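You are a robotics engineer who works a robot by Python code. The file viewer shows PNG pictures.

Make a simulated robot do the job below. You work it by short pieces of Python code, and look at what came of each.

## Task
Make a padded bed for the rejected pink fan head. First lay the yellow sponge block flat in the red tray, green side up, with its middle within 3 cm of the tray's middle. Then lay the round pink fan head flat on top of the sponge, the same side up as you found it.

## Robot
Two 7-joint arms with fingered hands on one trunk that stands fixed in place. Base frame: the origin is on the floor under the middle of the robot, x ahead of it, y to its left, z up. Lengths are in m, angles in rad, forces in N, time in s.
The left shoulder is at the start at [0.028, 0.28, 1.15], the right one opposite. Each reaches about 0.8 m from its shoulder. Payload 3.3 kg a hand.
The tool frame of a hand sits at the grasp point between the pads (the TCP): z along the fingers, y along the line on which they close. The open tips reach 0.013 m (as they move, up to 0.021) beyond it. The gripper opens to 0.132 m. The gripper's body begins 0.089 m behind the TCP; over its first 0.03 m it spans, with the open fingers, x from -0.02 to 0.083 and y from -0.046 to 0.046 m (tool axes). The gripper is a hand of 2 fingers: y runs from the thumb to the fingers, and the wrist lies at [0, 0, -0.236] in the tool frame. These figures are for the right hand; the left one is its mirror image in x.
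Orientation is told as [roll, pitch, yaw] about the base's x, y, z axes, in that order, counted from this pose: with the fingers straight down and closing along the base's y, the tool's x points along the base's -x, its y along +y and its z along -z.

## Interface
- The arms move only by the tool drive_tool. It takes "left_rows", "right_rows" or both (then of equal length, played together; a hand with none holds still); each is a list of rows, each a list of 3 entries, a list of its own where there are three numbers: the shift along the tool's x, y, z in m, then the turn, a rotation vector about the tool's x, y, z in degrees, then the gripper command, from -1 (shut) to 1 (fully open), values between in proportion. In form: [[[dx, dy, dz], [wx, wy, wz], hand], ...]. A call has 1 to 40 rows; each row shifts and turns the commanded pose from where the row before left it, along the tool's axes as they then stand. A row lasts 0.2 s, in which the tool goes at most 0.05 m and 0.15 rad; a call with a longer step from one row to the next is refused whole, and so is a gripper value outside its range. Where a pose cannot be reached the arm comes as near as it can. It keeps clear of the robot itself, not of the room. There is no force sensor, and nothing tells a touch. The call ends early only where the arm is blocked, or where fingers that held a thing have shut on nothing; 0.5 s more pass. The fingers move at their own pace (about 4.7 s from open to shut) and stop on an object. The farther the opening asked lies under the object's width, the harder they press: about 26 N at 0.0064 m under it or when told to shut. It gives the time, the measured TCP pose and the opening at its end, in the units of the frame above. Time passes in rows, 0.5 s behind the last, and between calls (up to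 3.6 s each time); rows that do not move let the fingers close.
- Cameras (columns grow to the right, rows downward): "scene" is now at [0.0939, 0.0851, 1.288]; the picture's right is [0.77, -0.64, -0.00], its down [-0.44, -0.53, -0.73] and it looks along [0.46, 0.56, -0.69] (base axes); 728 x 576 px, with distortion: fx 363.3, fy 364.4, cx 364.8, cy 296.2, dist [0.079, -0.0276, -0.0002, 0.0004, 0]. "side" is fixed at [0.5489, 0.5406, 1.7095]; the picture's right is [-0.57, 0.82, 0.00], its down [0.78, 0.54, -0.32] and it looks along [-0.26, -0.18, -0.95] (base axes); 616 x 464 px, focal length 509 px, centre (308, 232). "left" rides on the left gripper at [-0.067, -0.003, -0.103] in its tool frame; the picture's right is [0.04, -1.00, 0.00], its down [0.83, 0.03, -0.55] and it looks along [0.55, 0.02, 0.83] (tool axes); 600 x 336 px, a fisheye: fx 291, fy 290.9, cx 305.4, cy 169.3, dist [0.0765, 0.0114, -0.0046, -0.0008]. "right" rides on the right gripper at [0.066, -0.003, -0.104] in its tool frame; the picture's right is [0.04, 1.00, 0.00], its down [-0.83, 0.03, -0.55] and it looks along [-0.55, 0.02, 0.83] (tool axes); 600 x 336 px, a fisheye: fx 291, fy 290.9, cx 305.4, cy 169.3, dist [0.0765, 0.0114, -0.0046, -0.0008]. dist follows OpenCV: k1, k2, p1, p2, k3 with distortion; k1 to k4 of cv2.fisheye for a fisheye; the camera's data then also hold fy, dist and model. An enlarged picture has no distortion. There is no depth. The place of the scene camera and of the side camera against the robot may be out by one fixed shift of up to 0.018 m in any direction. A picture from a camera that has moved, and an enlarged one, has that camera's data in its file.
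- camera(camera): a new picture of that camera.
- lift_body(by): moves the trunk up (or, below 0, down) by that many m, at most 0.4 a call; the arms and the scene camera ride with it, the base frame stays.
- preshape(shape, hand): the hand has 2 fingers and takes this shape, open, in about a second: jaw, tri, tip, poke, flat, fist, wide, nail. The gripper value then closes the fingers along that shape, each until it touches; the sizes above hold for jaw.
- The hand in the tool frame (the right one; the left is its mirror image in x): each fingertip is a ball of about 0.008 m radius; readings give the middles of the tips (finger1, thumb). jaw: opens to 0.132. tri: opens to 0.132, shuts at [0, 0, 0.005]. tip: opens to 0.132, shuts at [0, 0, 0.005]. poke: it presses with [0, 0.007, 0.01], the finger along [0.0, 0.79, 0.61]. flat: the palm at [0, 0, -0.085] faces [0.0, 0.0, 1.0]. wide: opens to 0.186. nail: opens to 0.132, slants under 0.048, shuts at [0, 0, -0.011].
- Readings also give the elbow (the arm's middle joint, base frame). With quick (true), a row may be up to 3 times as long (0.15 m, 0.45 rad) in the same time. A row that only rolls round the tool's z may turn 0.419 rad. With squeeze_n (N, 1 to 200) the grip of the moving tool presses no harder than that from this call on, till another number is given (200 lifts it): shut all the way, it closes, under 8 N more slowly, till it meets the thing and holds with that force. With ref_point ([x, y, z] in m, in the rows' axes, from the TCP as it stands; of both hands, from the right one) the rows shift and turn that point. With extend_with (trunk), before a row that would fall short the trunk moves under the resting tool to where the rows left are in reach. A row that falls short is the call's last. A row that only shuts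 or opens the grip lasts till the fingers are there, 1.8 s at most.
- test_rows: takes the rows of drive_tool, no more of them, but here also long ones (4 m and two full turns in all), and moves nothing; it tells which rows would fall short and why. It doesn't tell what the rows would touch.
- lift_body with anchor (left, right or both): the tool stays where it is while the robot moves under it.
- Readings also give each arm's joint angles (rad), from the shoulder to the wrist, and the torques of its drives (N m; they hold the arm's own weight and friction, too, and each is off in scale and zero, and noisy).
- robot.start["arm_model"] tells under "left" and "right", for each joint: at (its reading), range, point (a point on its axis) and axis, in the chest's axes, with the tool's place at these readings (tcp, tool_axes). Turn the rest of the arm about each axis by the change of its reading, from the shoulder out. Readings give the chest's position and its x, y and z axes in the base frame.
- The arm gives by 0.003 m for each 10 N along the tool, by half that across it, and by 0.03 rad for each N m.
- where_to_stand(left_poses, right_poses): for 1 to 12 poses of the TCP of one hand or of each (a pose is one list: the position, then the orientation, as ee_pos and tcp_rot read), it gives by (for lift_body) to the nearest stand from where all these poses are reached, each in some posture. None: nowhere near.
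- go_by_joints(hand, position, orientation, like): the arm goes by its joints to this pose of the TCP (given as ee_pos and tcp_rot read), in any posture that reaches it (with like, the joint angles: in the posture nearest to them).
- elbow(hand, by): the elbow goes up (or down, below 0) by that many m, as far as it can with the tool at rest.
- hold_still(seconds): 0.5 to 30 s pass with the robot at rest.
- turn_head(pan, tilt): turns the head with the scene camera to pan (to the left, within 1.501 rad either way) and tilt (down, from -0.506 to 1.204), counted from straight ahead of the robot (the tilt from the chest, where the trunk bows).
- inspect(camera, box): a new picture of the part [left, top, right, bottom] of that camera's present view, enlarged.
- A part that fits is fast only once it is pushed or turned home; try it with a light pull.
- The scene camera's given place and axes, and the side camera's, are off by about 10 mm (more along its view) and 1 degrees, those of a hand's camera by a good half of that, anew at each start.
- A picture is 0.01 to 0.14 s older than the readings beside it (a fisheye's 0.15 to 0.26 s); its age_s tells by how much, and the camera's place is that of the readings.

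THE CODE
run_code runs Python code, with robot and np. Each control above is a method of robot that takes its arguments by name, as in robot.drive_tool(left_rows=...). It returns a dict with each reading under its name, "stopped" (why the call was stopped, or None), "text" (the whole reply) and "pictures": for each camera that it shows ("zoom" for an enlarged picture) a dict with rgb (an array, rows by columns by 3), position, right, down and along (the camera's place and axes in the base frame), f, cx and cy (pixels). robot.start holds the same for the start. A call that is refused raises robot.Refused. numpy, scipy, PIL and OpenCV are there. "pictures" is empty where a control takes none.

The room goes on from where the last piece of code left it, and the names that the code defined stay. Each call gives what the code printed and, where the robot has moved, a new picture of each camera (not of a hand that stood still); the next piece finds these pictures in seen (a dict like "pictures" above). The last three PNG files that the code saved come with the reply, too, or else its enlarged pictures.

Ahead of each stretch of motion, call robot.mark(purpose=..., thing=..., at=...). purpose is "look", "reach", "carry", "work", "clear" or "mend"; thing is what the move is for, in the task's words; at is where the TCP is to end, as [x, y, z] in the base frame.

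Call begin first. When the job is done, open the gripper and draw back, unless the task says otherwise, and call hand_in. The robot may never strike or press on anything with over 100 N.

Request:
begin()

```text
The code runs in /workdir/runs/start0.
t: 0.0
left_ee_pos: [0.3097, 0.4539, 1.06]
left_tcp_rot: [-0.002, 0.0, 0.001]
left_gripper_width: 0.1318
left_shape: jaw
left_fingertips: [[0.0002, 0.0736, 0.0048], [-0.0001, -0.0753, 0.0047]]
left_joint angles: [-0.075, 2.489, 0.143, 1.888, -1.152, 0.834, -2.508]
left_joint torques: [5.42, 7.67, 2.26, -4.13, 0.01, -0.01, 0.07]
left_elbow: [0.0815, 0.4539, 1.3792]
right_ee_pos: [0.2804, 0.0388, 1.0815]
right_tcp_rot: [-0.001, 0.0, -0.001]
right_gripper_width: 0.1318
right_shape: jaw
right_fingertips: [[0.0002, 0.0734, 0.0052], [0.0002, -0.0737, 0.005]]
right_joint angles: [2.806, -0.279, -2.086, 1.541, -0.471, 1.131, 2.204]
right_joint torques: [4.92, 8.16, 0.87, -6.09, 0.03, -0.03, 0.01]
right_elbow: [0.1385, -0.1746, 1.3982]
trunk travel left (down, up): [-0.432, 0.329]
chest position: [0.0104, 0.0031, 1.1514]
chest axes: [[0.9991, -0.0001, -0.042], [0.0, 1.0, -0.0022], [0.042, 0.0022, 0.9991]]
head pan, tilt: [0.88, 0.754]
at 0 s; pictures: scene, right, left, side
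```

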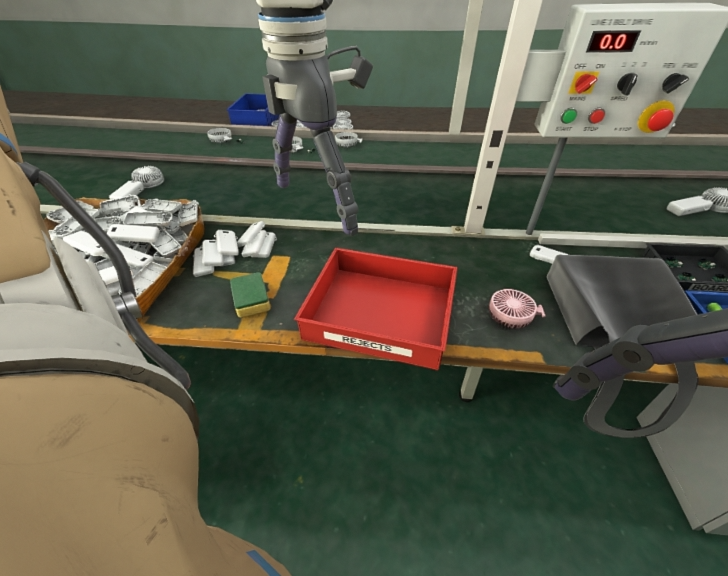

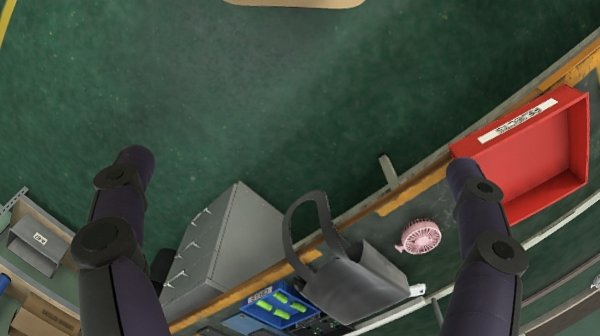

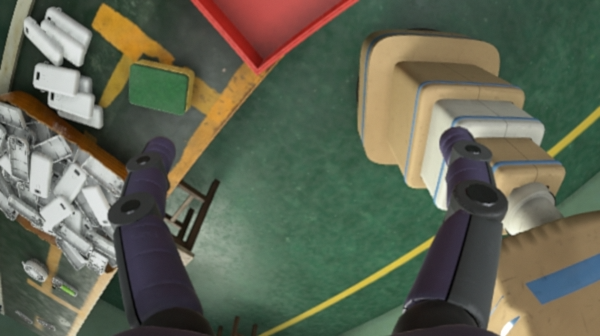

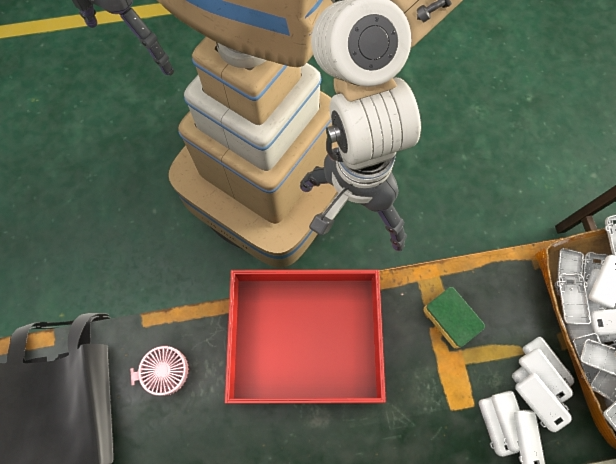

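```python
import json
s=robot.start
for k,p in s['pictures'].items():
    print(k,{a:(b if a!='rgb' else b.shape) for a,b in p.items()})
print(s['arm_model'])
z1=robot.inspect(camera='side',box=[405,270,505,365])
z2=robot.inspect(camera='side',box=[115,325,215,415])
z3=robot.inspect(camera='scene',box=[205,255,295,335])
for z in (z1,z2,z3):
    print({a:(b if a!='rgb' else b.shape) for a,b in z['pictures']['zoom'].items()})
```

```text
scene {'position': array([0.0939, 0.0851, 1.288 ]), 'right': array([ 7.703e-01, -6.377e-01, -6.000e-04]), 'down': array([-0.4386, -0.5292, -0.7264]), 'along': array([ 0.4629,  0.5598, -0.6873]), 'f': 363.3, 'cx': 364.8, 'cy': 296.2, 'fy': 364.4, 'dist': array([ 0.079 , -0.0276, -0.0002,  0.0004,  0.    ]), 'model': 'radial', 'age_s': 0.089, 'rgb': (576, 728, 3)}
right {'position': array([0.2146, 0.036 , 1.1845]), 'right': array([-0.0421,  0.9991, -0.0015]), 'down': array([0.8336, 0.0359, 0.5511]), 'along': array([ 0.5507,  0.022 , -0.8344]), 'f': 291.0, 'cx': 305.4, 'cy': 169.3, 'fy': 290.9, 'dist': array([ 0.0765,  0.0114, -0.0046, -0.0008]), 'model': 'fisheye', 'age_s': 0.201, 'rgb': (336, 600, 3)}
left {'position': array([0.3768, 0.4536, 1.1638]), 'right': array([-0.0413, -0.9992,  0.0025]), 'down': array([-0.8328,  0.0357,  0.5525]), 'along': array([-0.5521,  0.0208, -0.8335]), 'f': 291.0, 'cx': 305.4, 'cy': 169.3, 'fy': 290.9, 'dist': array([ 0.0765,  0.0114, -0.0046, -0.0008]), 'model': 'fisheye', 'age_s': 0.225, 'rgb': (336, 600, 3)}
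side {'position': array([0.5489, 0.5406, 1.7095]), 'right': array([-0.5745,  0.8185,  0.    ]), 'down': array([ 0.7751,  0.544 , -0.3215]), 'along': array([-0.2631, -0.1847, -0.9469]), 'f': 509.0, 'cx': 308.0, 'cy': 232.0, 'age_s': 0.103, 'rgb': (464, 616, 3)}
{'left': {'at': [-0.0754, 2.48919, 0.14329, 1.88775, -1.15139, 0.83374, -2.50839], 'range': [[-1.15192, 2.96706], [-0.40143, 2.56563], [-2.56563, 2.56563], [0.03491, 2.51327], [-1.46608, 1.46608], [-2.00713, 2.00713], [-3.00197, 3.00197]], 'point': [[0.017, 0.2116, 0.0013], [0.017, 0.2777, 0.0015], [0.0221, 0.3306, 0.0708], [0.062, 0.4508, 0.233], [0.2556, 0.4073, 0.2082], [0.2887, 0.4497, 0.1622], [0.2911, 0.4499, 0.1072]], 'axis': [[0.0001, -1.0, -0.0022], [0.9973, 0.0003, -0.0728], [-0.0578, -0.6053, -0.7939], [0.0986, 0.7878, -0.6079], [-0.3645, -0.5399, -0.7588], [-0.8056, 0.5915, -0.0339], [-0.044, -0.0027, 0.999]], 'slides': [False, False, False, False, False, False, False], 'tcp': [0.2991, 0.4504, -0.074], 'tool_axes': [[-0.999, -0.0003, -0.044], [-0.0004, 1.0, 0.0027], [0.044, 0.0027, -0.999]]}, 'right': {'at': [2.80666, -0.27925, -2.08602, 1.542, -0.47159, 1.13185, 2.2047], 'range': [[-1.15192, 2.96706], [-0.40143, 2.56563], [-2.56563, 2.56563], [0.03491, 2.51327], [-1.46608, 1.46608], [-2.00713, 2.00713], [-3.00197, 3.00197]], 'point': [[0.0171, -0.2167, 0.0004], [0.0171, -0.2827, 0.0002], [0.0445, -0.2588, 0.0797], [0.1193, -0.1793, 0.2541], [0.2064, -0.005, 0.209], [0.2592, 0.0331, 0.1813], [0.2617, 0.0332, 0.1264]], 'axis': [[0.0001, -1.0, -0.0022], [0.9453, 0.0008, -0.3263], [0.3136, 0.2737, 0.9093], [-0.8669, 0.4732, 0.1565], [0.3023, 0.2495, 0.92], [-0.5923, 0.8054, -0.0238], [0.0438, 0.0027, -0.999]], 'slides': [False, False, False, False, False, False, False], 'tcp': [0.2696, 0.0337, -0.0548], 'tool_axes':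 [[-0.999, -0.0006, -0.0438], [-0.0007, 1.0, 0.0027], [0.0438, 0.0027, -0.999]]}}
{'position': array([0.5489, 0.5406, 1.7095]), 'right': array([-0.5745,  0.8185,  0.    ]), 'down': array([ 0.7751,  0.544 , -0.3215]), 'along': array([-0.2631, -0.1847, -0.9469]), 'f': 2486.3, 'cx': -410.0, 'cy': -185.6, 'age_s': 0.103, 'rgb': (464, 616, 3)}
{'position': array([0.5489, 0.5406, 1.7095]), 'right': array([-0.5745,  0.8185,  0.    ]), 'down': array([ 0.7751,  0.544 , -0.3215]), 'along': array([-0.2631, -0.1847, -0.9469]), 'f': 2624.4, 'cx': 1045.2, 'cy': -479.5, 'age_s': 0.103, 'rgb': (464, 616, 3)}
{'position': array([0.0939, 0.0851, 1.288 ]), 'right': array([ 7.703e-01, -6.377e-01, -6.000e-04]), 'down': array([-0.4386, -0.5292, -0.7264]), 'along': array([ 0.4629,  0.5598, -0.6873]), 'f': 2627.4, 'cx': 1185.6, 'cy': 295.9, 'age_s': 0.089, 'rgb': (575, 728, 3)}
at 0 s; pictures: 002_zoom.png, 003_zoom.png, 004_zoom.png
```

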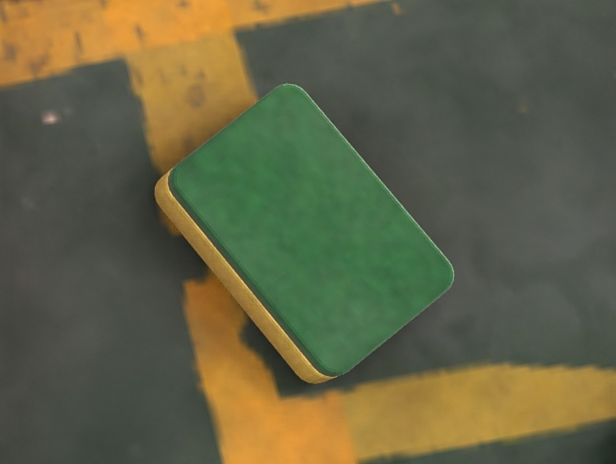

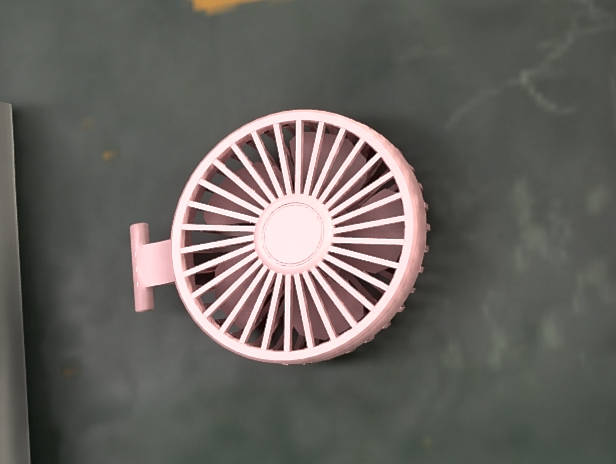

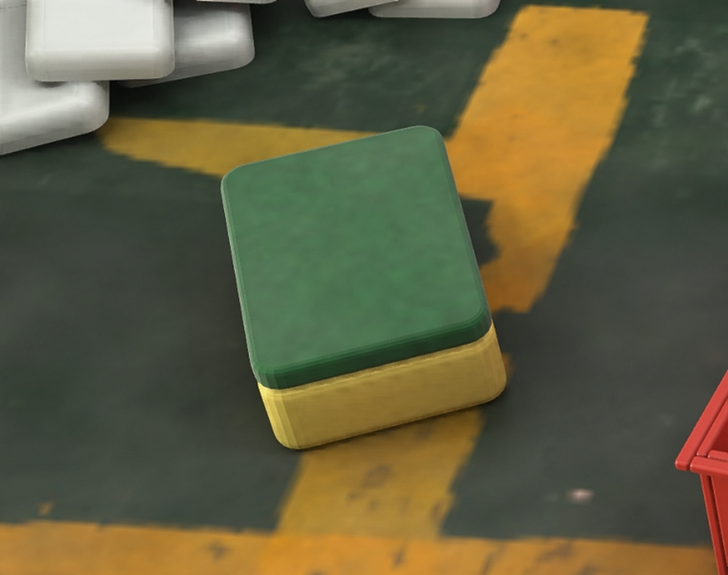

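```python
z4=robot.inspect(camera='scene',box=[475,270,560,345])
z5=robot.inspect(camera='scene',box=[280,235,475,385])
z6=robot.inspect(camera='side',box=[210,255,400,415])
for z in (z4,z5,z6):
    print({a:(b if a!='rgb' else b.shape) for a,b in z['pictures']['zoom'].items()})
```

```text
{'position': array([0.0939, 0.0851, 1.288 ]), 'right': array([ 7.703e-01, -6.377e-01, -6.000e-04]), 'down': array([-0.4386, -0.5292, -0.7264]), 'along': array([ 0.4629,  0.5598, -0.6873]), 'f': 2815.3, 'cx': -800.6, 'cy': 200.5, 'age_s': 0.089, 'rgb': (575, 728, 3)}
{'position': array([0.0939, 0.0851, 1.288 ]), 'right': array([ 7.703e-01, -6.377e-01, -6.000e-04]), 'down': array([-0.4386, -0.5292, -0.7264]), 'along': array([ 0.4629,  0.5598, -0.6873]), 'f': 1364.4, 'cx': 317.0, 'cy': 236.1, 'age_s': 0.089, 'rgb': (575, 728, 3)}
{'position': array([0.5489, 0.5406, 1.7095]), 'right': array([-0.5745,  0.8185,  0.    ]), 'down': array([ 0.7751,  0.544 , -0.3215]), 'along': array([-0.2631, -0.1847, -0.9469]), 'f': 1476.2, 'cx': 316.7, 'cy': -66.7, 'age_s': 0.103, 'rgb': (464, 616, 3)}
at 0 s; pictures: 005_zoom.png, 006_zoom.png, 007_zoom.png
```

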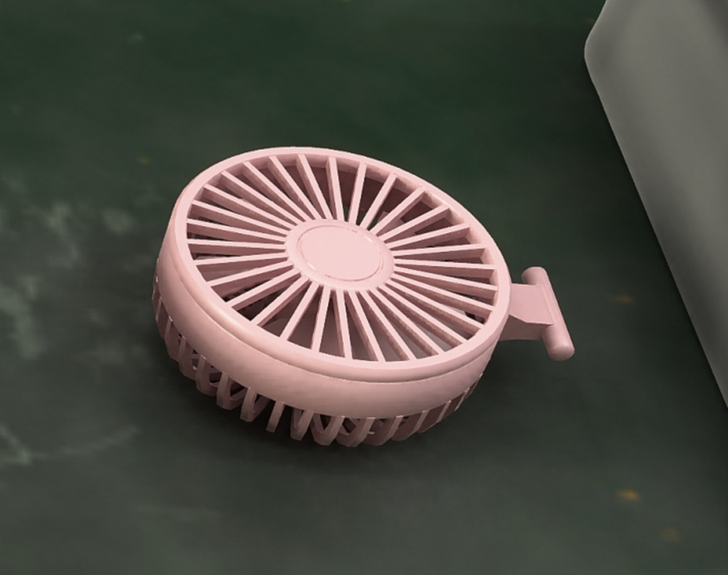

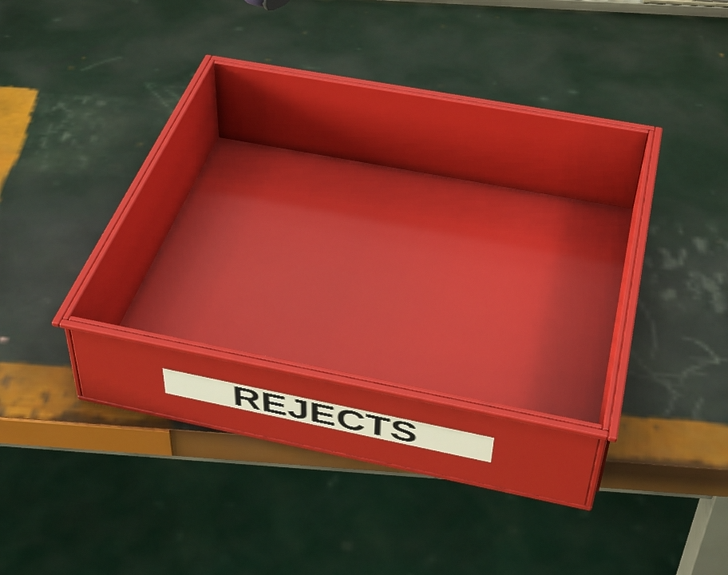

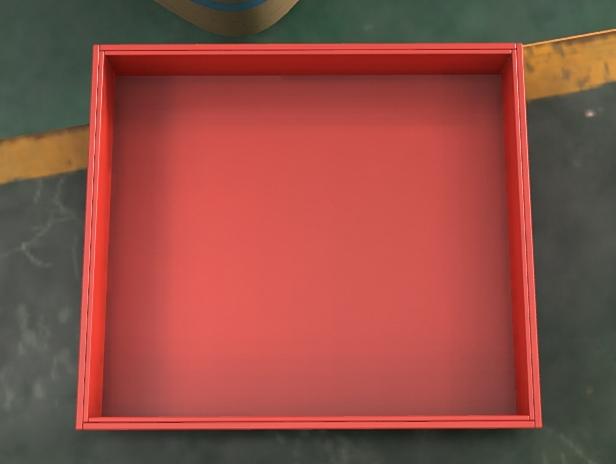

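```python
z7=robot.inspect(camera='left',box=[100,35,230,135])
z8=robot.inspect(camera='right',box=[380,200,470,270])
z9=robot.inspect(camera='right',box=[430,70,600,240])
for z in (z7,z8,z9):
    print({a:(b if a!='rgb' else b.shape) for a,b in z['pictures']['zoom'].items()})
```

```text
{'position': array([0.3768, 0.4536, 1.1638]), 'right': array([-0.0413, -0.9992,  0.0025]), 'down': array([-0.8328,  0.0357,  0.5525]), 'along': array([-0.5521,  0.0208, -0.8335]), 'f': 1000.8, 'cx': 864.5, 'cy': 642.8, 'age_s': 0.225, 'rgb': (600, 600, 3)}
{'position': array([0.2146, 0.036 , 1.1845]), 'right': array([-0.0421,  0.9991, -0.0015]), 'down': array([0.8336, 0.0359, 0.5511]), 'along': array([ 0.5507,  0.022 , -0.8344]), 'f': 1595.0, 'cx': -417.1, 'cy': -97.1, 'age_s': 0.201, 'rgb': (600, 600, 3)}
{'position': array([0.2146, 0.036 , 1.1845]), 'right': array([-0.0421,  0.9991, -0.0015]), 'down': array([0.8336, 0.0359, 0.5511]), 'along': array([ 0.5507,  0.022 , -0.8344]), 'f': 606.1, 'cx': -272.6, 'cy': 344.4, 'age_s': 0.201, 'rgb': (600, 600, 3)}
at 0 s; pictures: 008_zoom.png, 009_zoom.png, 010_zoom.png
```

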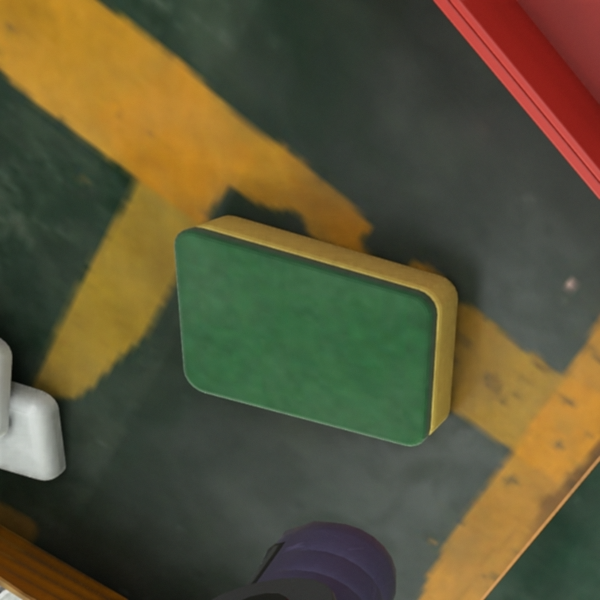

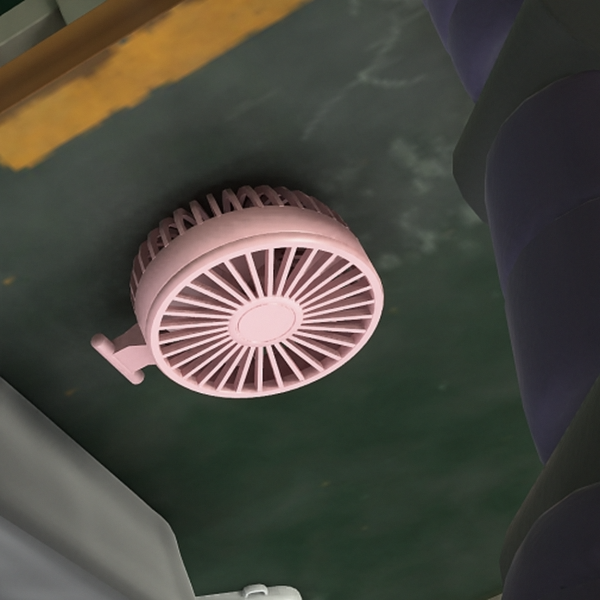

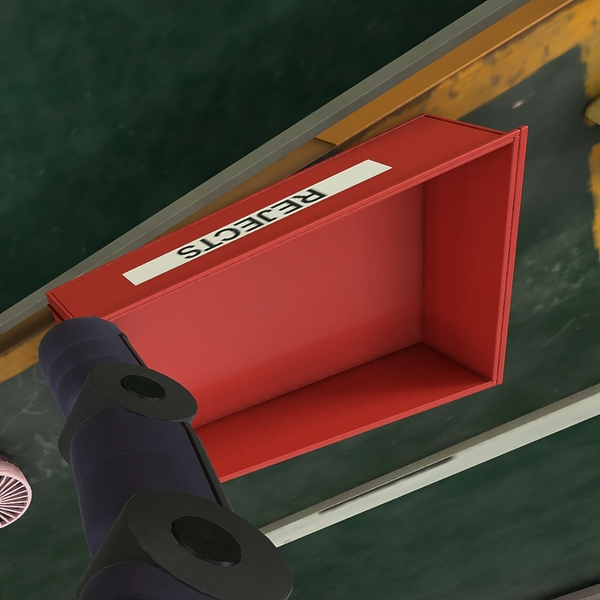

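```python
import cv2
from scipy.spatial.transform import Rotation as Rot
from scipy.optimize import least_squares
Z={i:z['pictures']['zoom'] for i,z in enumerate([z1,z2,z3,z4,z5,z6,z7,z8,z9],1)}
def ray(p,u,v):
    if 'dist' in p:
        K=np.array([[p['f'],0,p['cx']],[0,p['fy'],p['cy']],[0,0,1]])
        pt=np.array([[[u,v]]],float)
        if p['model']=='fisheye': x,y=cv2.fisheye.undistortPoints(pt,K,np.array(p['dist']))[0,0]
        else: x,y=cv2.undistortPoints(pt,K,np.array(p['dist']))[0,0]
    else: x,y=(u-p['cx'])/p['f'],(v-p['cy'])/p['f']
    d=x*p['right']+y*p['down']+p['along']
    return np.array(p['position']),d/np.linalg.norm(d)
def tri(obs):
    A=np.zeros((3,3));b=np.zeros(3);R=[]
    for p,u,v in obs:
        o,d=ray(p,u,v);M=np.eye(3)-np.outer(d,d);A+=M;b+=M@o;R.append((o,M))
    X=np.linalg.solve(A,b)
    return X,[round(float(np.linalg.norm(M@(X-o))),4) for o,M in R]
def onz(p,u,v,z):
    o,d=ray(p,u,v);return o+d*(z-o[2])/d[2]
np.set_printoptions(precision=4,suppress=True)
pts={
'fan':[(2,294,232),(4,338,252),(8,265,323)],
'fanpinA':[(2,139,225),(4,561,351),(8,97,341)],
'spot':[(1,50,118),(3,580,495),(7,571,285),(9,518,104)],
'trayNL':[(6,521,43),(5,53,322),(9,527,126)],
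'trayFL':[(6,542,428),(5,206,55),(9,502,383)],
'trayFR':[(6,76,429),(5,662,128)],
'trayNR':[(6,94,45),(5,617,439)],
'floorFL':[(5,219,137),(9,422,342)],
'botNL':[(5,79,398),(9,427,115)],
'sponge':[(1,312,227),(3,357,247),(7,303,333)],
}
for k,o in pts.items():
    print(k,*tri([(Z[i],u,v) for i,u,v in o]))
    if len(o)>2:
        for a in range(len(o)):
            for b in range(a):
                print('   ',o[a][0],o[b][0],*tri([(Z[i],u,v) for i,u,v in (o[a],o[b])]))
```

```text
fan [0.6478 0.298  0.7847] [0.0008, 0.0033, 0.0032]
    4 2 [0.649  0.2967 0.7804] [0.0001, 0.0001]
    8 2 [0.6477 0.2992 0.788 ] [0.0008, 0.0008]
    8 4 [0.6248 0.287  0.8054] [0.0021, 0.0021]
fanpinA [0.6788 0.248  0.7679] [0.0007, 0.0035, 0.0034]
    4 2 [0.6802 0.2463 0.7634] [0.0001, 0.0001]
    8 2 [0.6785 0.2495 0.7713] [0.0008, 0.0008]
    8 4 [0.6484 0.237  0.7947] [0.0021, 0.0021]
spot [0.2802 0.5736 0.7486] [0.0011, 0.0038, 0.0014, 0.0035]
    3 1 [0.2793 0.5735 0.7437] [0.0007, 0.0007]
    7 1 [0.2817 0.5729 0.7541] [0.001, 0.001]
    7 3 [0.2786 0.5758 0.7427] [0.0009, 0.0009]
    9 1 [0.2823 0.5728 0.7525] [0.0, 0.0]
    9 3 [0.2796 0.5706 0.7511] [0.0036, 0.0036]
    9 7 [0.2813 0.573  0.753 ] [0.001, 0.001]
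trayNL [0.2836 0.5122 0.8097] [0.0011, 0.0031, 0.003]
    5 6 [0.2829 0.5122 0.8056] [0.0008, 0.0008]
    9 6 [0.2851 0.5122 0.8129] [0.0006, 0.0006]
    9 5 [0.282  0.5086 0.8134] [0.0029, 0.0029]
trayFL [0.471  0.6452 0.8063] [0.0003, 0.0031, 0.003]
    5 6 [0.4707 0.6459 0.8022] [0.0002, 0.0002]
    9 6 [0.4716 0.645  0.8097] [0.0004, 0.0004]
    9 5 [0.4668 0.6372 0.812 ] [0.0029, 0.0029]
trayFR [0.627  0.4242 0.8031] [0.0, 0.0]
trayNR [0.4389 0.2921 0.8044] [0.0004, 0.0004]
floorFL [0.4649 0.626  0.7579] [0.0033, 0.0033]
botNL [0.2871 0.505  0.7587] [0.0043, 0.0043]
sponge [0.2689 0.6751 0.7726] [0.0021, 0.0004, 0.0025]
    3 1 [0.2676 0.6743 0.7737] [0.0007, 0.0007]
    7 1 [0.27   0.6741 0.7759] [0.0022, 0.0022]
    7 3 [0.2699 0.678  0.7691] [0.0007, 0.0007]
at 0 s; pictures: none, as the robot has not moved
```

```python
def proj(p,X):
    d=np.array(X)-p['position']; c=np.array([d@p['right'],d@p['down'],d@p['along']])
    if 'dist' in p:
        K=np.array([[p['f'],0,p['cx']],[0,p['fy'],p['cy']],[0,0,1]])
        if p['model']=='fisheye': return cv2.fisheye.projectPoints(c.reshape(1,1,3),np.zeros(3),np.zeros(3),K,np.array(p['dist']))[0].ravel()
        return cv2.projectPoints(c.reshape(1,1,3),np.zeros(3),np.zeros(3),K,np.array(p['dist']))[0].ravel()
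    return np.array([p['cx']+p['f']*c[0]/c[2],p['cy']+p['f']*c[1]/c[2]])
R0=np.diag([-1.,1,-1])
def RofE(e): return Rot.from_euler('xyz',e).as_matrix()@R0
def EofR(R): return Rot.from_matrix(R@R0.T).as_euler('xyz')
from PIL import Image,ImageDraw
tips={}
for h in ('left','right'):
    R=RofE(s[h+'_tcp_rot']);P=np.array(s[h+'_ee_pos'])
    tips[h]=[P+R@np.array(t) for t in s[h+'_fingertips']]
print(tips)
Z[10]=robot.inspect(camera='scene',box=[255,150,375,245])['pictures']['zoom']
Z[11]=robot.inspect(camera='side',box=[290,165,415,260])['pictures']['zoom']
Z[12]=robot.inspect(camera='side',box=[70,0,190,90])['pictures']['zoom']
for i,h in ((10,'left'),(11,'left'),(12,'right')):
    im=Image.fromarray(Z[i]['rgb']);d=ImageDraw.Draw(im)
    for t in tips[h]:
        u,v=proj(Z[i],t);r=0.008*Z[i]['f']/((t-Z[i]['position'])@Z[i]['along'])
        d.ellipse([u-r,v-r,u+r,v+r],outline=(255,255,0));print(i,u,v,r)
    im.save(f'tips{i}.png')
```

```text
{'left': [array([0.3094, 0.5275, 1.0551]), array([0.3099, 0.3786, 1.0555])], 'right': [array([0.2803, 0.1122, 1.0762]), array([ 0.2801, -0.0349,  1.0766])]}
10 158.25586546514597 184.8596233861673 34.9967295007828
10 557.3760301085455 457.64123769462634 41.88045486130995
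11 551.0258871834351 391.2768210683567 29.031868961064433
11 107.16254362512854 106.81113544185541 27.93086131655906
12 537.179305180104 362.2257565197988 27.893571906120293
12 155.89751032743175 120.80542183181456 26.9277935523268
at 0 s; pictures: tips10.png, tips11.png, tips12.png
```

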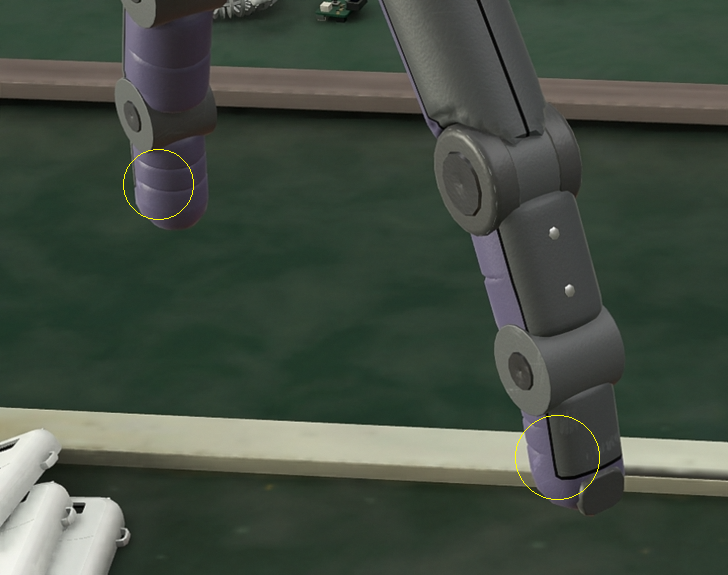

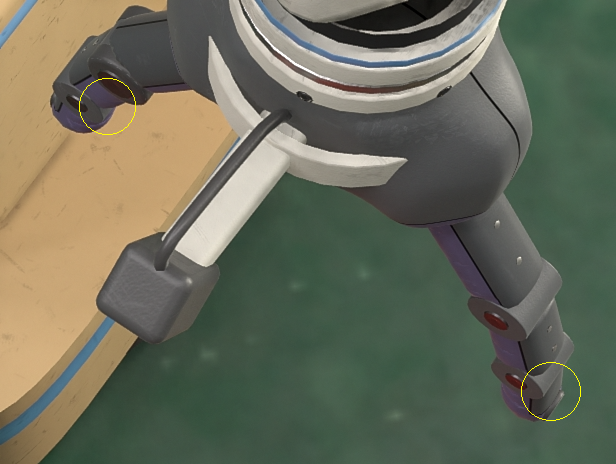

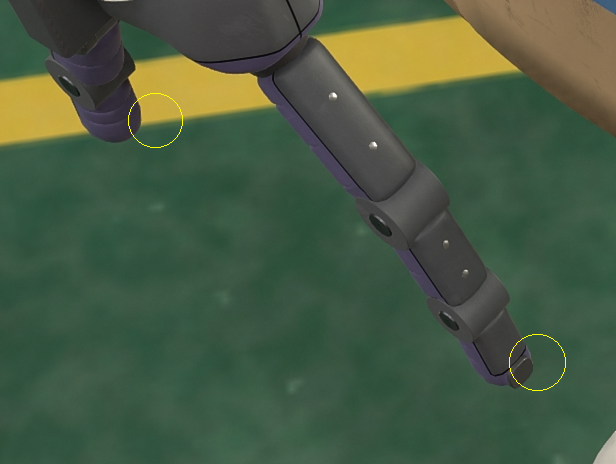

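```python
Z[13]=robot.inspect(camera='scene',box=[540,340,640,420])['pictures']['zoom']
Z[14]=robot.inspect(camera='left',box=[120,115,200,195])['pictures']['zoom']
Z[15]=robot.inspect(camera='left',box=[420,105,500,185])['pictures']['zoom']
Z[16]=robot.inspect(camera='right',box=[95,125,175,205])['pictures']['zoom']
Z[17]=robot.inspect(camera='right',box=[425,135,505,215])['pictures']['zoom']
ims={}
for i,h in ((13,'right'),(14,'left'),(15,'left'),(16,'right'),(17,'right')):
    im=Image.fromarray(Z[i]['rgb']);d=ImageDraw.Draw(im)
    for t in tips[h]:
        u,v=proj(Z[i],t)
        n=t-Z[i]['position'];n/=np.linalg.norm(n);a=np.cross(n,[0,0,1]);a/=np.linalg.norm(a);b=np.cross(n,a)
        d.line([tuple(proj(Z[i],t+0.008*(np.cos(q)*a+np.sin(q)*b))) for q in np.linspace(0,6.283,40)],fill=(255,255,0));print(i,u,v)
    ims[i]=im
ims[13].save('a.png')
Image.fromarray(np.hstack([ims[14],ims[15]])).save('b.png')
Image.fromarray(np.hstack([ims[16],ims[17]])).save('c.png')
```

```text
13 125.87800284427794 313.18991281699
13 2328.664133574447 1884.0847491998804
14 291.6637339863903 379.26261697250214
14 2330.351355354902 302.7404100557304
15 -1622.9460114472977 444.47508651758375
15 346.51681838024217 370.5512344279791
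16 2302.261006949365 300.00589411099224
16 409.0343371062164 231.09636740442699
17 242.0693431070647 232.62922446063516
17 -1717.6842744661662 161.29825474656553
at 0 s; pictures: a.png, b.png, c.png
```

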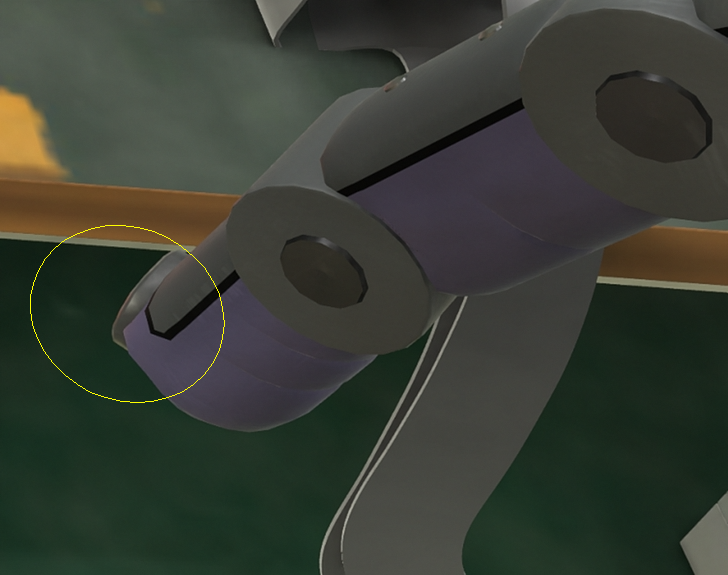

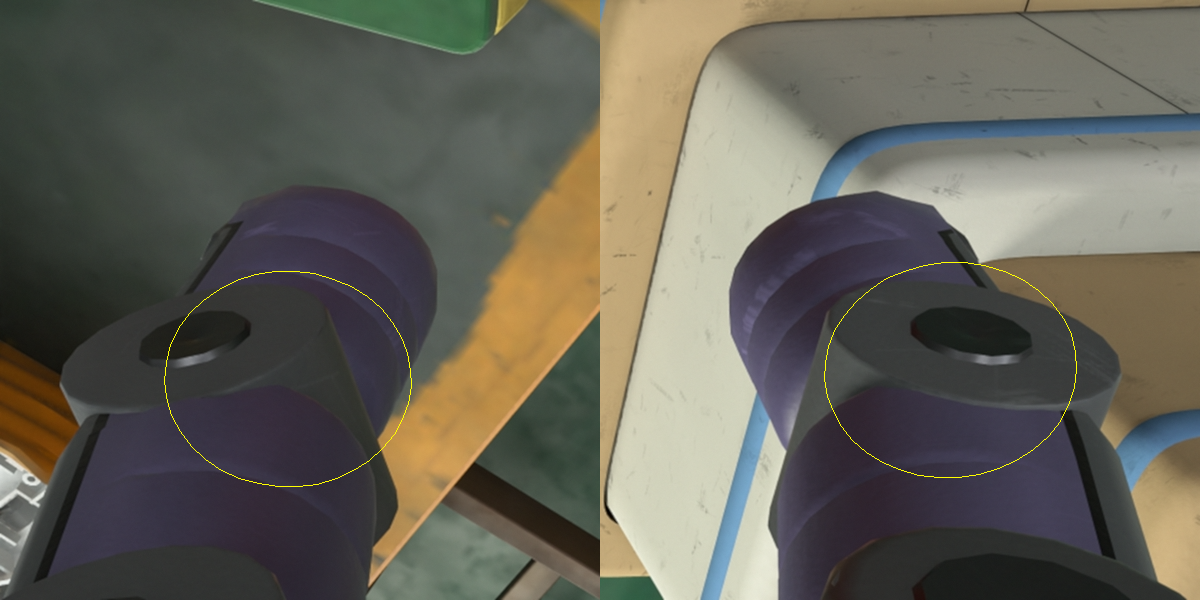

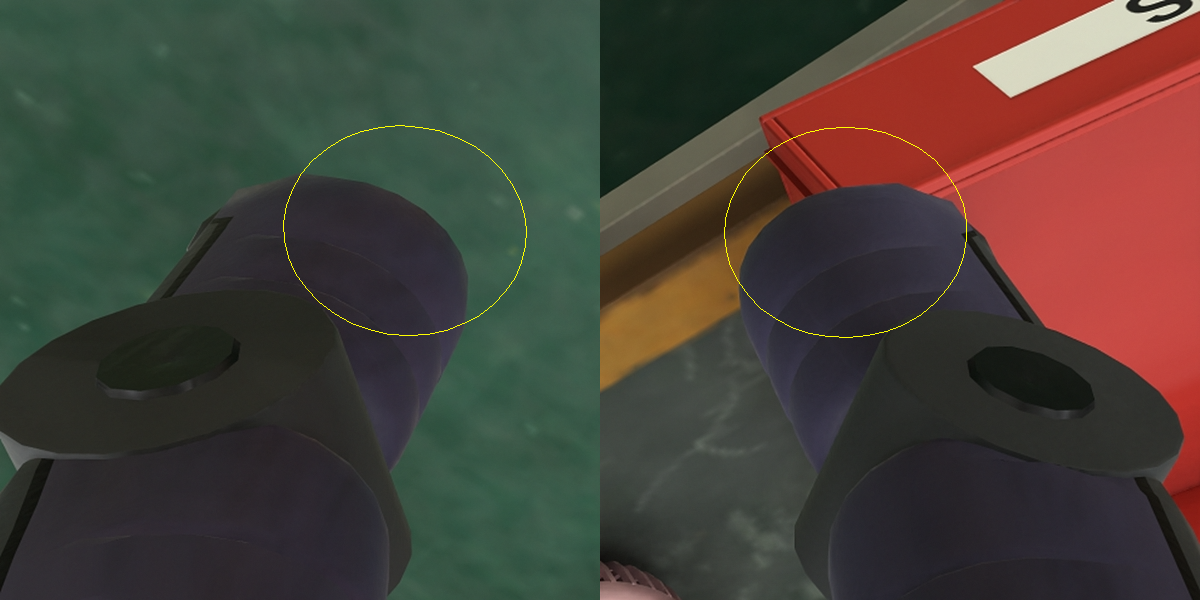

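```python
cam_of={1:'side',2:'side',3:'scene',4:'scene',5:'scene',6:'side',7:'left',8:'right',9:'right',10:'scene',11:'side',12:'side',13:'scene',14:'left',15:'left',16:'right',17:'right'}
Z[18]=robot.inspect(camera='left',box=[200,0,320,100])['pictures']['zoom'];cam_of[18]='left'
CAMS=['scene','side','left','right']
def corr(p,c):
    A=np.array([p['right'],p['down'],p['along']]).T
    q=dict(p);q['position']=p['position']+A@c[:3]
    B=A@Rot.from_rotvec(c[3:]).as_matrix()
    q['right'],q['down'],q['along']=B.T
    return q
known=[(10,172,194,tips['left'][0]),(10,568,465,tips['left'][1]),(11,530,391,tips['left'][0]),(11,80,105,tips['left'][1]),
(12,501,358,tips['right'][0]),(12,114,115,tips['right'][1]),(13,218,336,tips['right'][0]),
(14,318,292,tips['left'][0]),(15,253,297,tips['left'][1]),(16,338,290,tips['right'][1]),(17,268,295,tips['right'][0])]
sig={'sponge':0.003,'fanpinA':0.002,'botNL':0.003}
def BA(pts,known,level=[]):
    names=list(pts)
    X0=np.array([tri([(Z[i],u,v) for i,u,v in pts[k]])[0] for k in names])
    def res(x):
        C={c:x[6*j:6*j+6] for j,c in enumerate(CAMS)};X=x[24:].reshape(-1,3);r=[]
        for c in CAMS:
            sp,sr=(0.008,0.012) if c in('scene','side') else (0.004,0.007)
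            r+=list(C[c][:3]/sp)+list(C[c][3:]/sr)
        for k,Xk in zip(names,X):
            for i,u,v in pts[k]:
                o,d=ray(corr(Z[i],C[cam_of[i]]),u,v);e=Xk-o
                r+=list((e/np.linalg.norm(e)-d)/sig.get(k,0.0012))
        for i,u,v,T in known:
            o,d=ray(corr(Z[i],C[cam_of[i]]),u,v);e=T-o
            r+=list((e-d*(e@d))/0.0012)
        for g in level:
            zs=np.array([X[names.index(k)][2] for k in g]);r+=list((zs-zs.mean())/0.0007)
        return np.array(r)
    o=least_squares(res,np.r_[np.zeros(24),X0.ravel()],x_scale=0.01)
    C={c:o.x[6*j:6*j+6] for j,c in enumerate(CAMS)}
    sd=np.sqrt(np.diag(np.linalg.inv(o.jac.T@o.jac)))[24:].reshape(-1,3)
    P=dict(zip(names,o.x[24:].reshape(-1,3)))
    print('cost',o.cost,len(o.fun));print(C)
    for k,q in zip(names,sd):print(k,P[k],q)
    return C,P
C,P=BA(pts,known,[['trayNL','trayFL','trayFR','trayNR']])
def cz(i): return corr(Z[i],C[cam_of[i]])
print(proj(cz(18),P['trayNL']))
```

```text
cost 11.592937070781733 142
{'scene': array([-0.0022,  0.0012,  0.0071,  0.0081, -0.0043,  0.0034]), 'side': array([0.0055, 0.0009, 0.0081, 0.0017, 0.0021, 0.0051]), 'left': array([ 0.0026,  0.0065, -0.0073,  0.0027, -0.0035, -0.0037]), 'right': array([ 0.0001, -0.0042,  0.0046,  0.0017,  0.0096,  0.0005])}
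fan [0.6402 0.3028 0.7866] [0.0021 0.0013 0.0027]
fanpinA [0.6703 0.2533 0.7701] [0.0028 0.0016 0.0033]
spot [0.2773 0.5765 0.751 ] [0.0014 0.0019 0.0028]
trayNL [0.2809 0.5169 0.8098] [0.0012 0.0016 0.0023]
trayFL [0.4664 0.6473 0.8094] [0.0017 0.002  0.0025]
trayFR [0.6191 0.4283 0.8095] [0.0021 0.0014 0.0024]
trayNR [0.4337 0.2984 0.8096] [0.0015 0.001  0.0023]
floorFL [0.4648 0.6371 0.7543] [0.0036 0.0063 0.0057]
botNL [0.2861 0.514  0.755 ] [0.003  0.0088 0.0094]
sponge [0.2684 0.6777 0.7781] [0.0019 0.0032 0.0043]
[309.6326 451.4724]
at 0 s; pictures: 019_zoom.png
```

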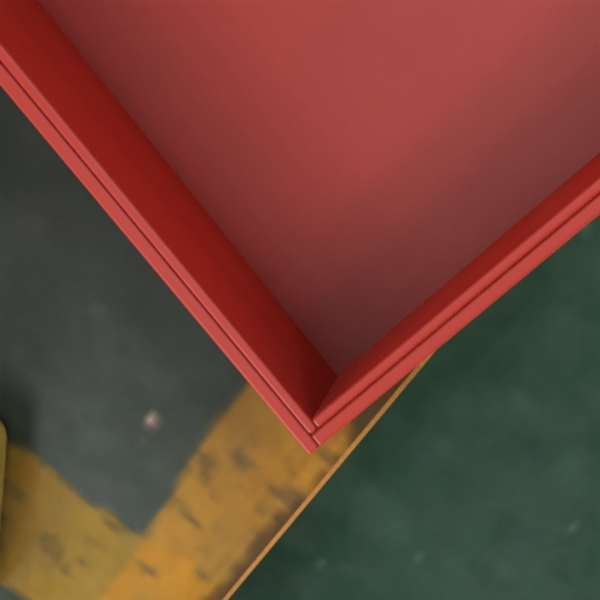

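```python
pts['trayNL'].append((18,311,453));pts['spot'].append((18,152,419))
pts['floorNL']=[(18,337,373),(6,501,75)];pts['floorNR']=None;del pts['floorNR']
C,P=BA(pts,known,[['trayNL','trayFL','trayFR','trayNR'],['floorNL','floorFL']])
# sponge edges (top face)
edges={1:[[(182,161),(275,89)],[(303,91),(449,259)],[(447,290),(347,372)],[(175,194),(316,364)]],
       3:[[(276,374),(478,316)],[(222,190),(251,360)],[(238,166),(415,126)],[(444,143),(487,298)]],
       7:[[(434,310),(428,428)],[(200,391),(408,445)],[(176,245),(184,372)],[(198,230),(415,290)]]}
for zt in (0.775,0.78,0.785):
    print(zt)
    for i,E in edges.items():
        L=[[onz(cz(i),*q,zt)[:2] for q in e] for e in E]
        cs=[]
        for a in range(4):
            p,q=L[a];r,t=L[(a+1)%4]
            k=np.linalg.solve(np.array([q-p,r-t]).T,r-p);cs.append(p+k[0]*(q-p))
        cs=np.array(cs);d=(cs[1]-cs[0])+(cs[2]-cs[3])
        print(i,cs.mean(0),[round(np.linalg.norm(cs[a]-cs[a-1]),4) for a in range(4)],np.degrees(np.arctan2(d[1],d[0])))
# sponge bottom edge
for zb in (0.748,0.751,0.754): print(zb,onz(cz(3),300,449,zb),onz(cz(3),492,401,zb))
print(onz(cz(3),276,374,0.781),onz(cz(3),478,316,0.781))
# fan rim
rim={2:[(300,110),(172,240),(290,363),(417,235),(208,152),(383,321),(208,326),(380,143)],4:[(290,147),(174,220),(380,371),(511,290),(440,190),(240,325),(215,165),(470,350)],8:[(290,238),(383,298),(240,398),(148,332)]}
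for i,q in rim.items():
    W=np.array([onz(cz(i),*a,0.785)[:2] for a in q])
    o=least_squares(lambda x:np.linalg.norm(W-x[:2],axis=1)-x[2],[0.64,0.3,0.04]);print(i,o.x,o.fun)
print('pin',onz(cz(2),139,225,0.77),onz(cz(2),145,310,0.77))
T=np.mean([P[k] for k in ['trayNL','trayFL','trayFR','trayNR']],0);print('tray',T)
```

```text
cost 11.842290166732926 156
{'scene': array([-0.0022,  0.0013,  0.0072,  0.0083, -0.0043,  0.0032]), 'side': array([0.0055, 0.0011, 0.0082, 0.002 , 0.002 , 0.0051]), 'left': array([ 0.0025,  0.0064, -0.0073,  0.0029, -0.0033, -0.0045]), 'right': array([ 0.0001, -0.0043,  0.0046,  0.0014,  0.0097,  0.0004])}
fan [0.64   0.3028 0.7869] [0.0021 0.0013 0.0026]
fanpinA [0.6701 0.2533 0.7704] [0.0027 0.0016 0.0032]
spot [0.2775 0.5766 0.7509] [0.0014 0.0018 0.0027]
trayNL [0.2807 0.5166 0.8101] [0.0012 0.0013 0.0021]
trayFL [0.4663 0.6471 0.8097] [0.0017 0.0019 0.0023]
trayFR [0.619  0.4283 0.8098] [0.002  0.0014 0.0023]
trayNR [0.4336 0.2984 0.8099] [0.0014 0.001  0.0022]
floorFL [0.4648 0.6372 0.7543] [0.0033 0.0055 0.0049]
botNL [0.2861 0.5139 0.7551] [0.003  0.0088 0.0094]
sponge [0.2684 0.6777 0.7783] [0.0019 0.0032 0.0043]
floorNL [0.29   0.5154 0.7543] [0.0017 0.0016 0.005 ]
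0.775
1 [0.2644 0.6774] [np.float64(0.0647), np.float64(0.0946), np.float64(0.0654), np.float64(0.095)] 71.81436746583229
3 [0.2686 0.6855] [np.float64(0.0656), np.float64(0.0957), np.float64(0.0652), np.float64(0.0917)] 71.3353402431686
7 [0.2645 0.6789] [np.float64(0.0664), np.float64(0.0964), np.float64(0.0658), np.float64(0.0949)] 71.55128022528933
0.78
1 [0.2659 0.6767] [np.float64(0.0644), np.float64(0.0941), np.float64(0.0651), np.float64(0.0944)] 71.81436746583233
3 [0.2669 0.6797] [np.float64(0.0649), np.float64(0.0947), np.float64(0.0645), np.float64(0.0908)] 71.33534024316859
7 [0.2659 0.6761] [np.float64(0.0655), np.float64(0.0952), np.float64(0.0649), np.float64(0.0938)] 71.55128022528933
0.785
1 [0.2674 0.676 ] [np.float64(0.064), np.float64(0.0936), np.float64(0.0647), np.float64(0.0939)] 71.81436746583233
3 [0.2652 0.6738] [np.float64(0.0643), np.float64(0.0938), np.float64(0.0639), np.float64(0.0899)] 71.33534024316862
7 [0.2673 0.6732] [np.float64(0.0647), np.float64(0.094), np.float64(0.0641), np.float64(0.0926)] 71.55128022528935
0.748 [0.2266 0.6456 0.748 ] [0.2775 0.6279 0.748 ]
0.751 [0.2259 0.6425 0.751 ] [0.2765 0.6249 0.751 ]
0.754 [0.2251 0.6394 0.754 ] [0.2754 0.6219 0.754 ]
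[0.2261 0.6417 0.781 ] [0.2795 0.627  0.781 ]
2 [0.6406 0.3031 0.0412] [ 0.0001  0.0003  0.0002 -0.0001  0.001   0.0012 -0.0015 -0.0012]
4 [0.6418 0.3029 0.0407] [-0.      0.0001  0.0002  0.0003 -0.0001 -0.0001 -0.     -0.0004]
8 [0.6411 0.3035 0.0413] [ 0.0002 -0.0002  0.0002 -0.0002]
pin [0.6703 0.253  0.77  ] [0.6904 0.2732 0.77  ]
tray [0.4499 0.4726 0.8098]
at 0 s; pictures: none, as the robot has not moved
```

```python
d2r=np.radians
def show(r):
    print(r['text'])
poses={'sp':[0.266,0.677,0.77,0,0,d2r(71.6)],'spup':[0.266,0.677,0.87,0,0,d2r(71.6)],'tray':[0.45,0.4726,0.773,0,0,d2r(35)],'trayup':[0.45,0.4726,0.87,0,0,d2r(35)],
'fan':[0.641,0.303,0.775,0,0,d2r(-30)],'fanup':[0.641,0.303,0.87,0,0,d2r(-30)],'fanpl':[0.45,0.4726,0.81,0,0,d2r(-10)]}
for k,p in poses.items():
    print(k,robot.where_to_stand(left_poses=[p])['text'])
print(robot.where_to_stand(left_poses=list(poses.values()))['text'])
print('right',robot.where_to_stand(right_poses=[poses['fan']])['text'])
Z[19]=robot.inspect(camera='scene',box=[480,220,720,400])['pictures']['zoom'];cam_of[19]='scene'
Z[20]=robot.inspect(camera='side',box=[0,290,230,464])['pictures']['zoom'];cam_of[20]='side'
```

```text
sp by: -0.2
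spup by: 0.0
tray by: -0.2
trayup by: -0.1
fan by: None
fanup by: None
fanpl by: -0.1
by: None
right by: None
at 0 s; pictures: scene, side, 029_zoom.png, 030_zoom.png
```

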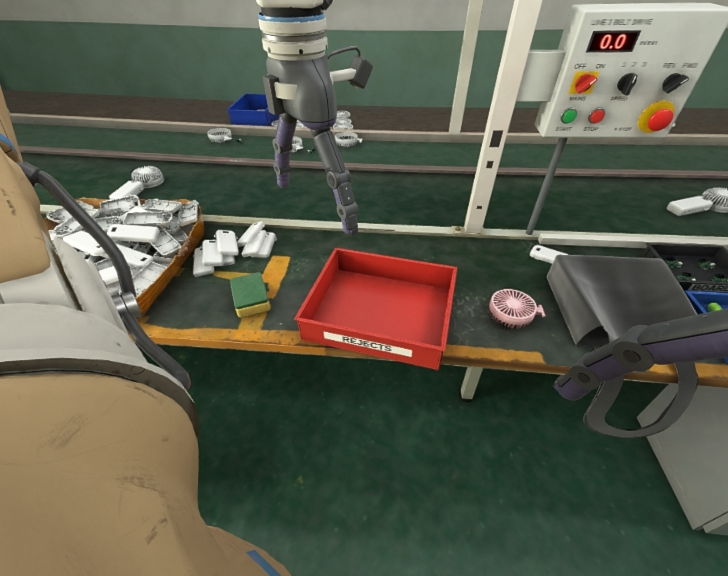

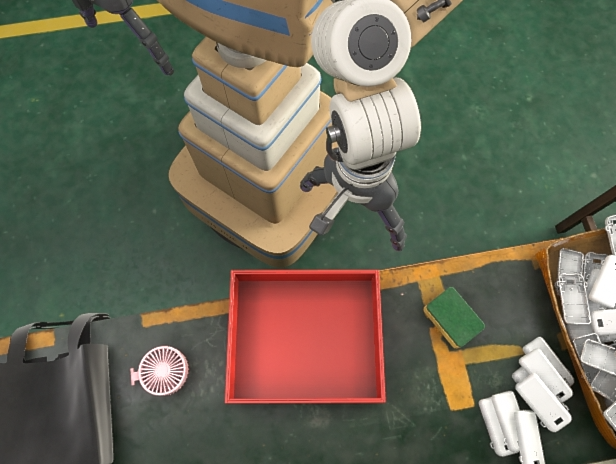

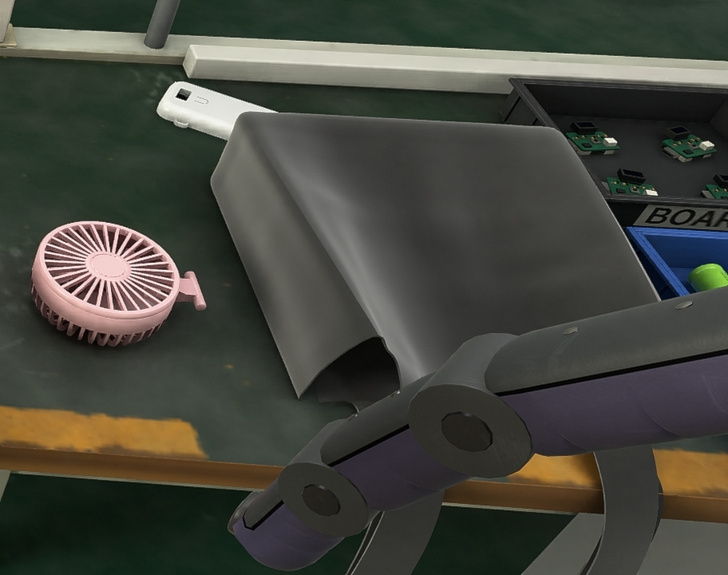

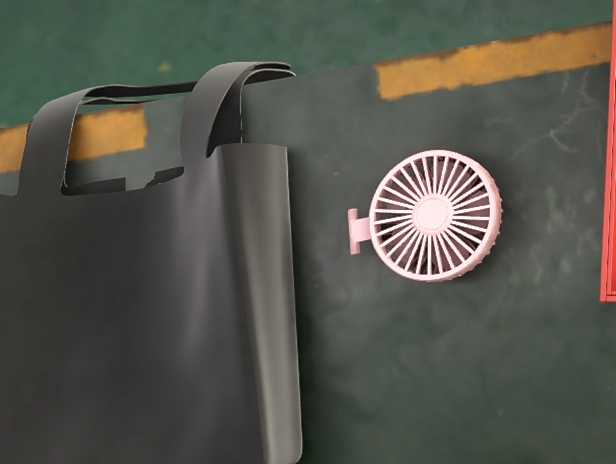

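```python
def RR(yaw,tilt=0):
    # yaw about z (deg); tilt: fingers lean outward (toward the yaw heading) about the closing axis
    return Rot.from_euler('xyz',[0,-d2r(tilt),d2r(yaw)]).as_matrix()@R0
print(RR(0,30))
def pose(p,R): return [float(a) for a in list(p)+list(EofR(R))]
AM=s['arm_model']['left']
def fk(q,AM=AM):
    R=np.eye(3);t=np.zeros(3);pp=[]
    for j in range(7):
        p=np.array(AM['point'][j]);a=np.array(AM['axis'][j]);a=a/np.linalg.norm(a)
        pp.append(R@p+t)
        Rj=Rot.from_rotvec(a*(q[j]-AM['at'][j])).as_matrix()
        t=R@(p-Rj@p)+t;R=R@Rj
    return R@np.array(AM['tcp'])+t,R@np.array(AM['tool_axes']).T,np.array(pp)
for q4 in (0.035,0.3,0.5,0.8,1.2,1.888):
    q=list(AM['at']);q[3]=q4;_,_,pp=fk(q);print(q4,np.linalg.norm(pp[5]-pp[1]))
for yaw in (0,-15,-30):
  for tilt in (15,20,25,30,35,40):
    R=RR(yaw,tilt)
    print(yaw,tilt,robot.where_to_stand(left_poses=[pose([0.641,0.303,0.775],R),pose([0.63,0.303,0.85],R),pose([0.45,0.473,0.81],R),poses['sp'],poses['tray']])['text'])
print(tri([(cz(19),383,337),(cz(20),217,147)]),tri([(cz(19),299,399),(cz(20),287,147)]))
```

```text
[[-0.866  0.     0.5  ]
 [ 0.     1.     0.   ]
 [-0.5    0.    -0.866]]
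0.035 0.5228894809208084
0.3 0.5247043459547522
0.5 0.5201627365677574
0.8 0.5039402648344029
1.2 0.46544215297062774
1.888 0.3594385906253321
0 15 by: -0.2
0 20 by: -0.2
0 25 by: -0.2
0 30 by: -0.2
0 35 by: -0.2
0 40 by: -0.2
-15 15 by: None
-15 20 by: -0.2
-15 25 by: -0.2
-15 30 by: -0.2
-15 35 by: -0.2
-15 40 by: -0.2
-30 15 by: None
-30 20 by: -0.2
-30 25 by: -0.2
-30 30 by: -0.2
-30 35 by: -0.2
-30 40 by: -0.2
(array([0.6858, 0.1659, 0.8053]), [0.0, 0.0]) (array([0.6669, 0.1826, 0.7517]), [0.0001, 0.0001])
at 0 s; pictures: scene, side
```

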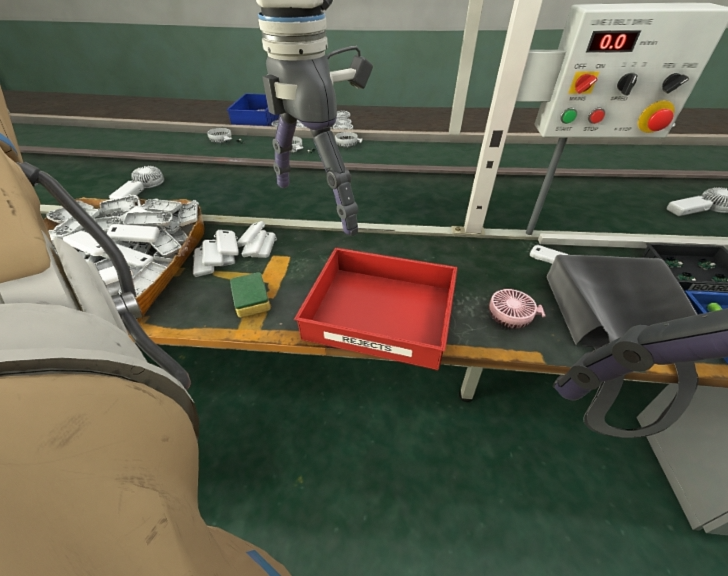

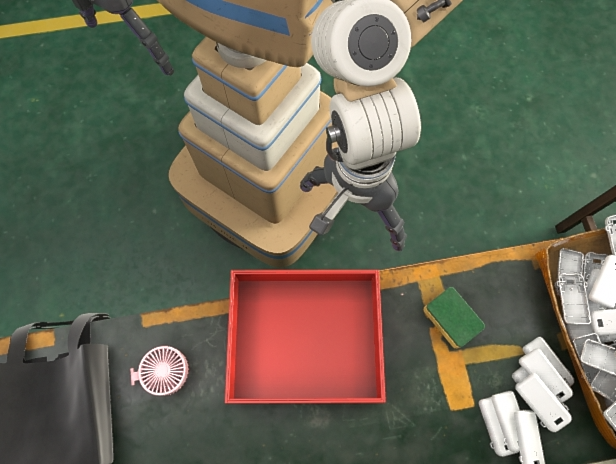

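```python
from scipy.spatial.transform import Slerp
last=s
def cur(): return np.array(last['left_ee_pos']),RofE(last['left_tcp_rot'])
def G(w): return float(np.clip(w/0.066-1,-1,1))
def torows(seq,start=None):
    p,R=start or cur();rows=[]
    for q,Q,g in seq:
        rows.append([[float(a) for a in R.T@(np.array(q)-p)],[float(a) for a in Rot.from_matrix(R.T@Q).as_rotvec(degrees=True)],float(g)])
        p,R=np.array(q),Q
    return rows
def ease(t): return 0.5-0.5*np.cos(np.pi*np.clip(t,0,1))
def bez(cp,t):
    cp=np.array(cp,float)
    while len(cp)>1: cp=cp[:-1]*(1-t)+cp[1:]*t
    return cp[0]
def path(cps,R1,g,n,start=None,turn=(0,1)):
    p,R=start or cur()
    B=np.array([bez([p]+list(cps),t) for t in np.linspace(0,1,400)]);L=np.r_[0,np.cumsum(np.linalg.norm(np.diff(B,axis=0),axis=1))]
    sl=Slerp([0,1],Rot.from_matrix([R,R1]));seq=[]
    for i in range(1,n+1):
        t=i/n;l=ease(t)*L[-1]
        seq.append((np.array([np.interp(l,L,B[:,k]) for k in range(3)]),sl(ease((t-turn[0])/(turn[1]-turn[0]))).as_matrix(),g(t) if callable(g) else g))
    return seq
def stat(rows): print(len(rows),'max step',max(np.linalg.norm(r[0]) for r in rows),'max turn',max(d2r(np.linalg.norm(r[1])) for r in rows))
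def go(rows,**k):
    global last
    last=robot.drive_tool(left_rows=rows,**k);print(last['text']);return last
rows=torows(path([[0.266,0.677,1.055]],RR(71.6),G(0.10),16));stat(rows)
print(robot.test_rows(left_rows=rows)['text'])
```

```text
16 max step 0.022181241988013932 max turn 0.12180046102612803
every row is in reach
left fingertips at the last pose, as now bent (base frame): [[0.195, 0.7, 1.052], [0.336, 0.653, 1.052]]
at 0 s; pictures: scene, side
```

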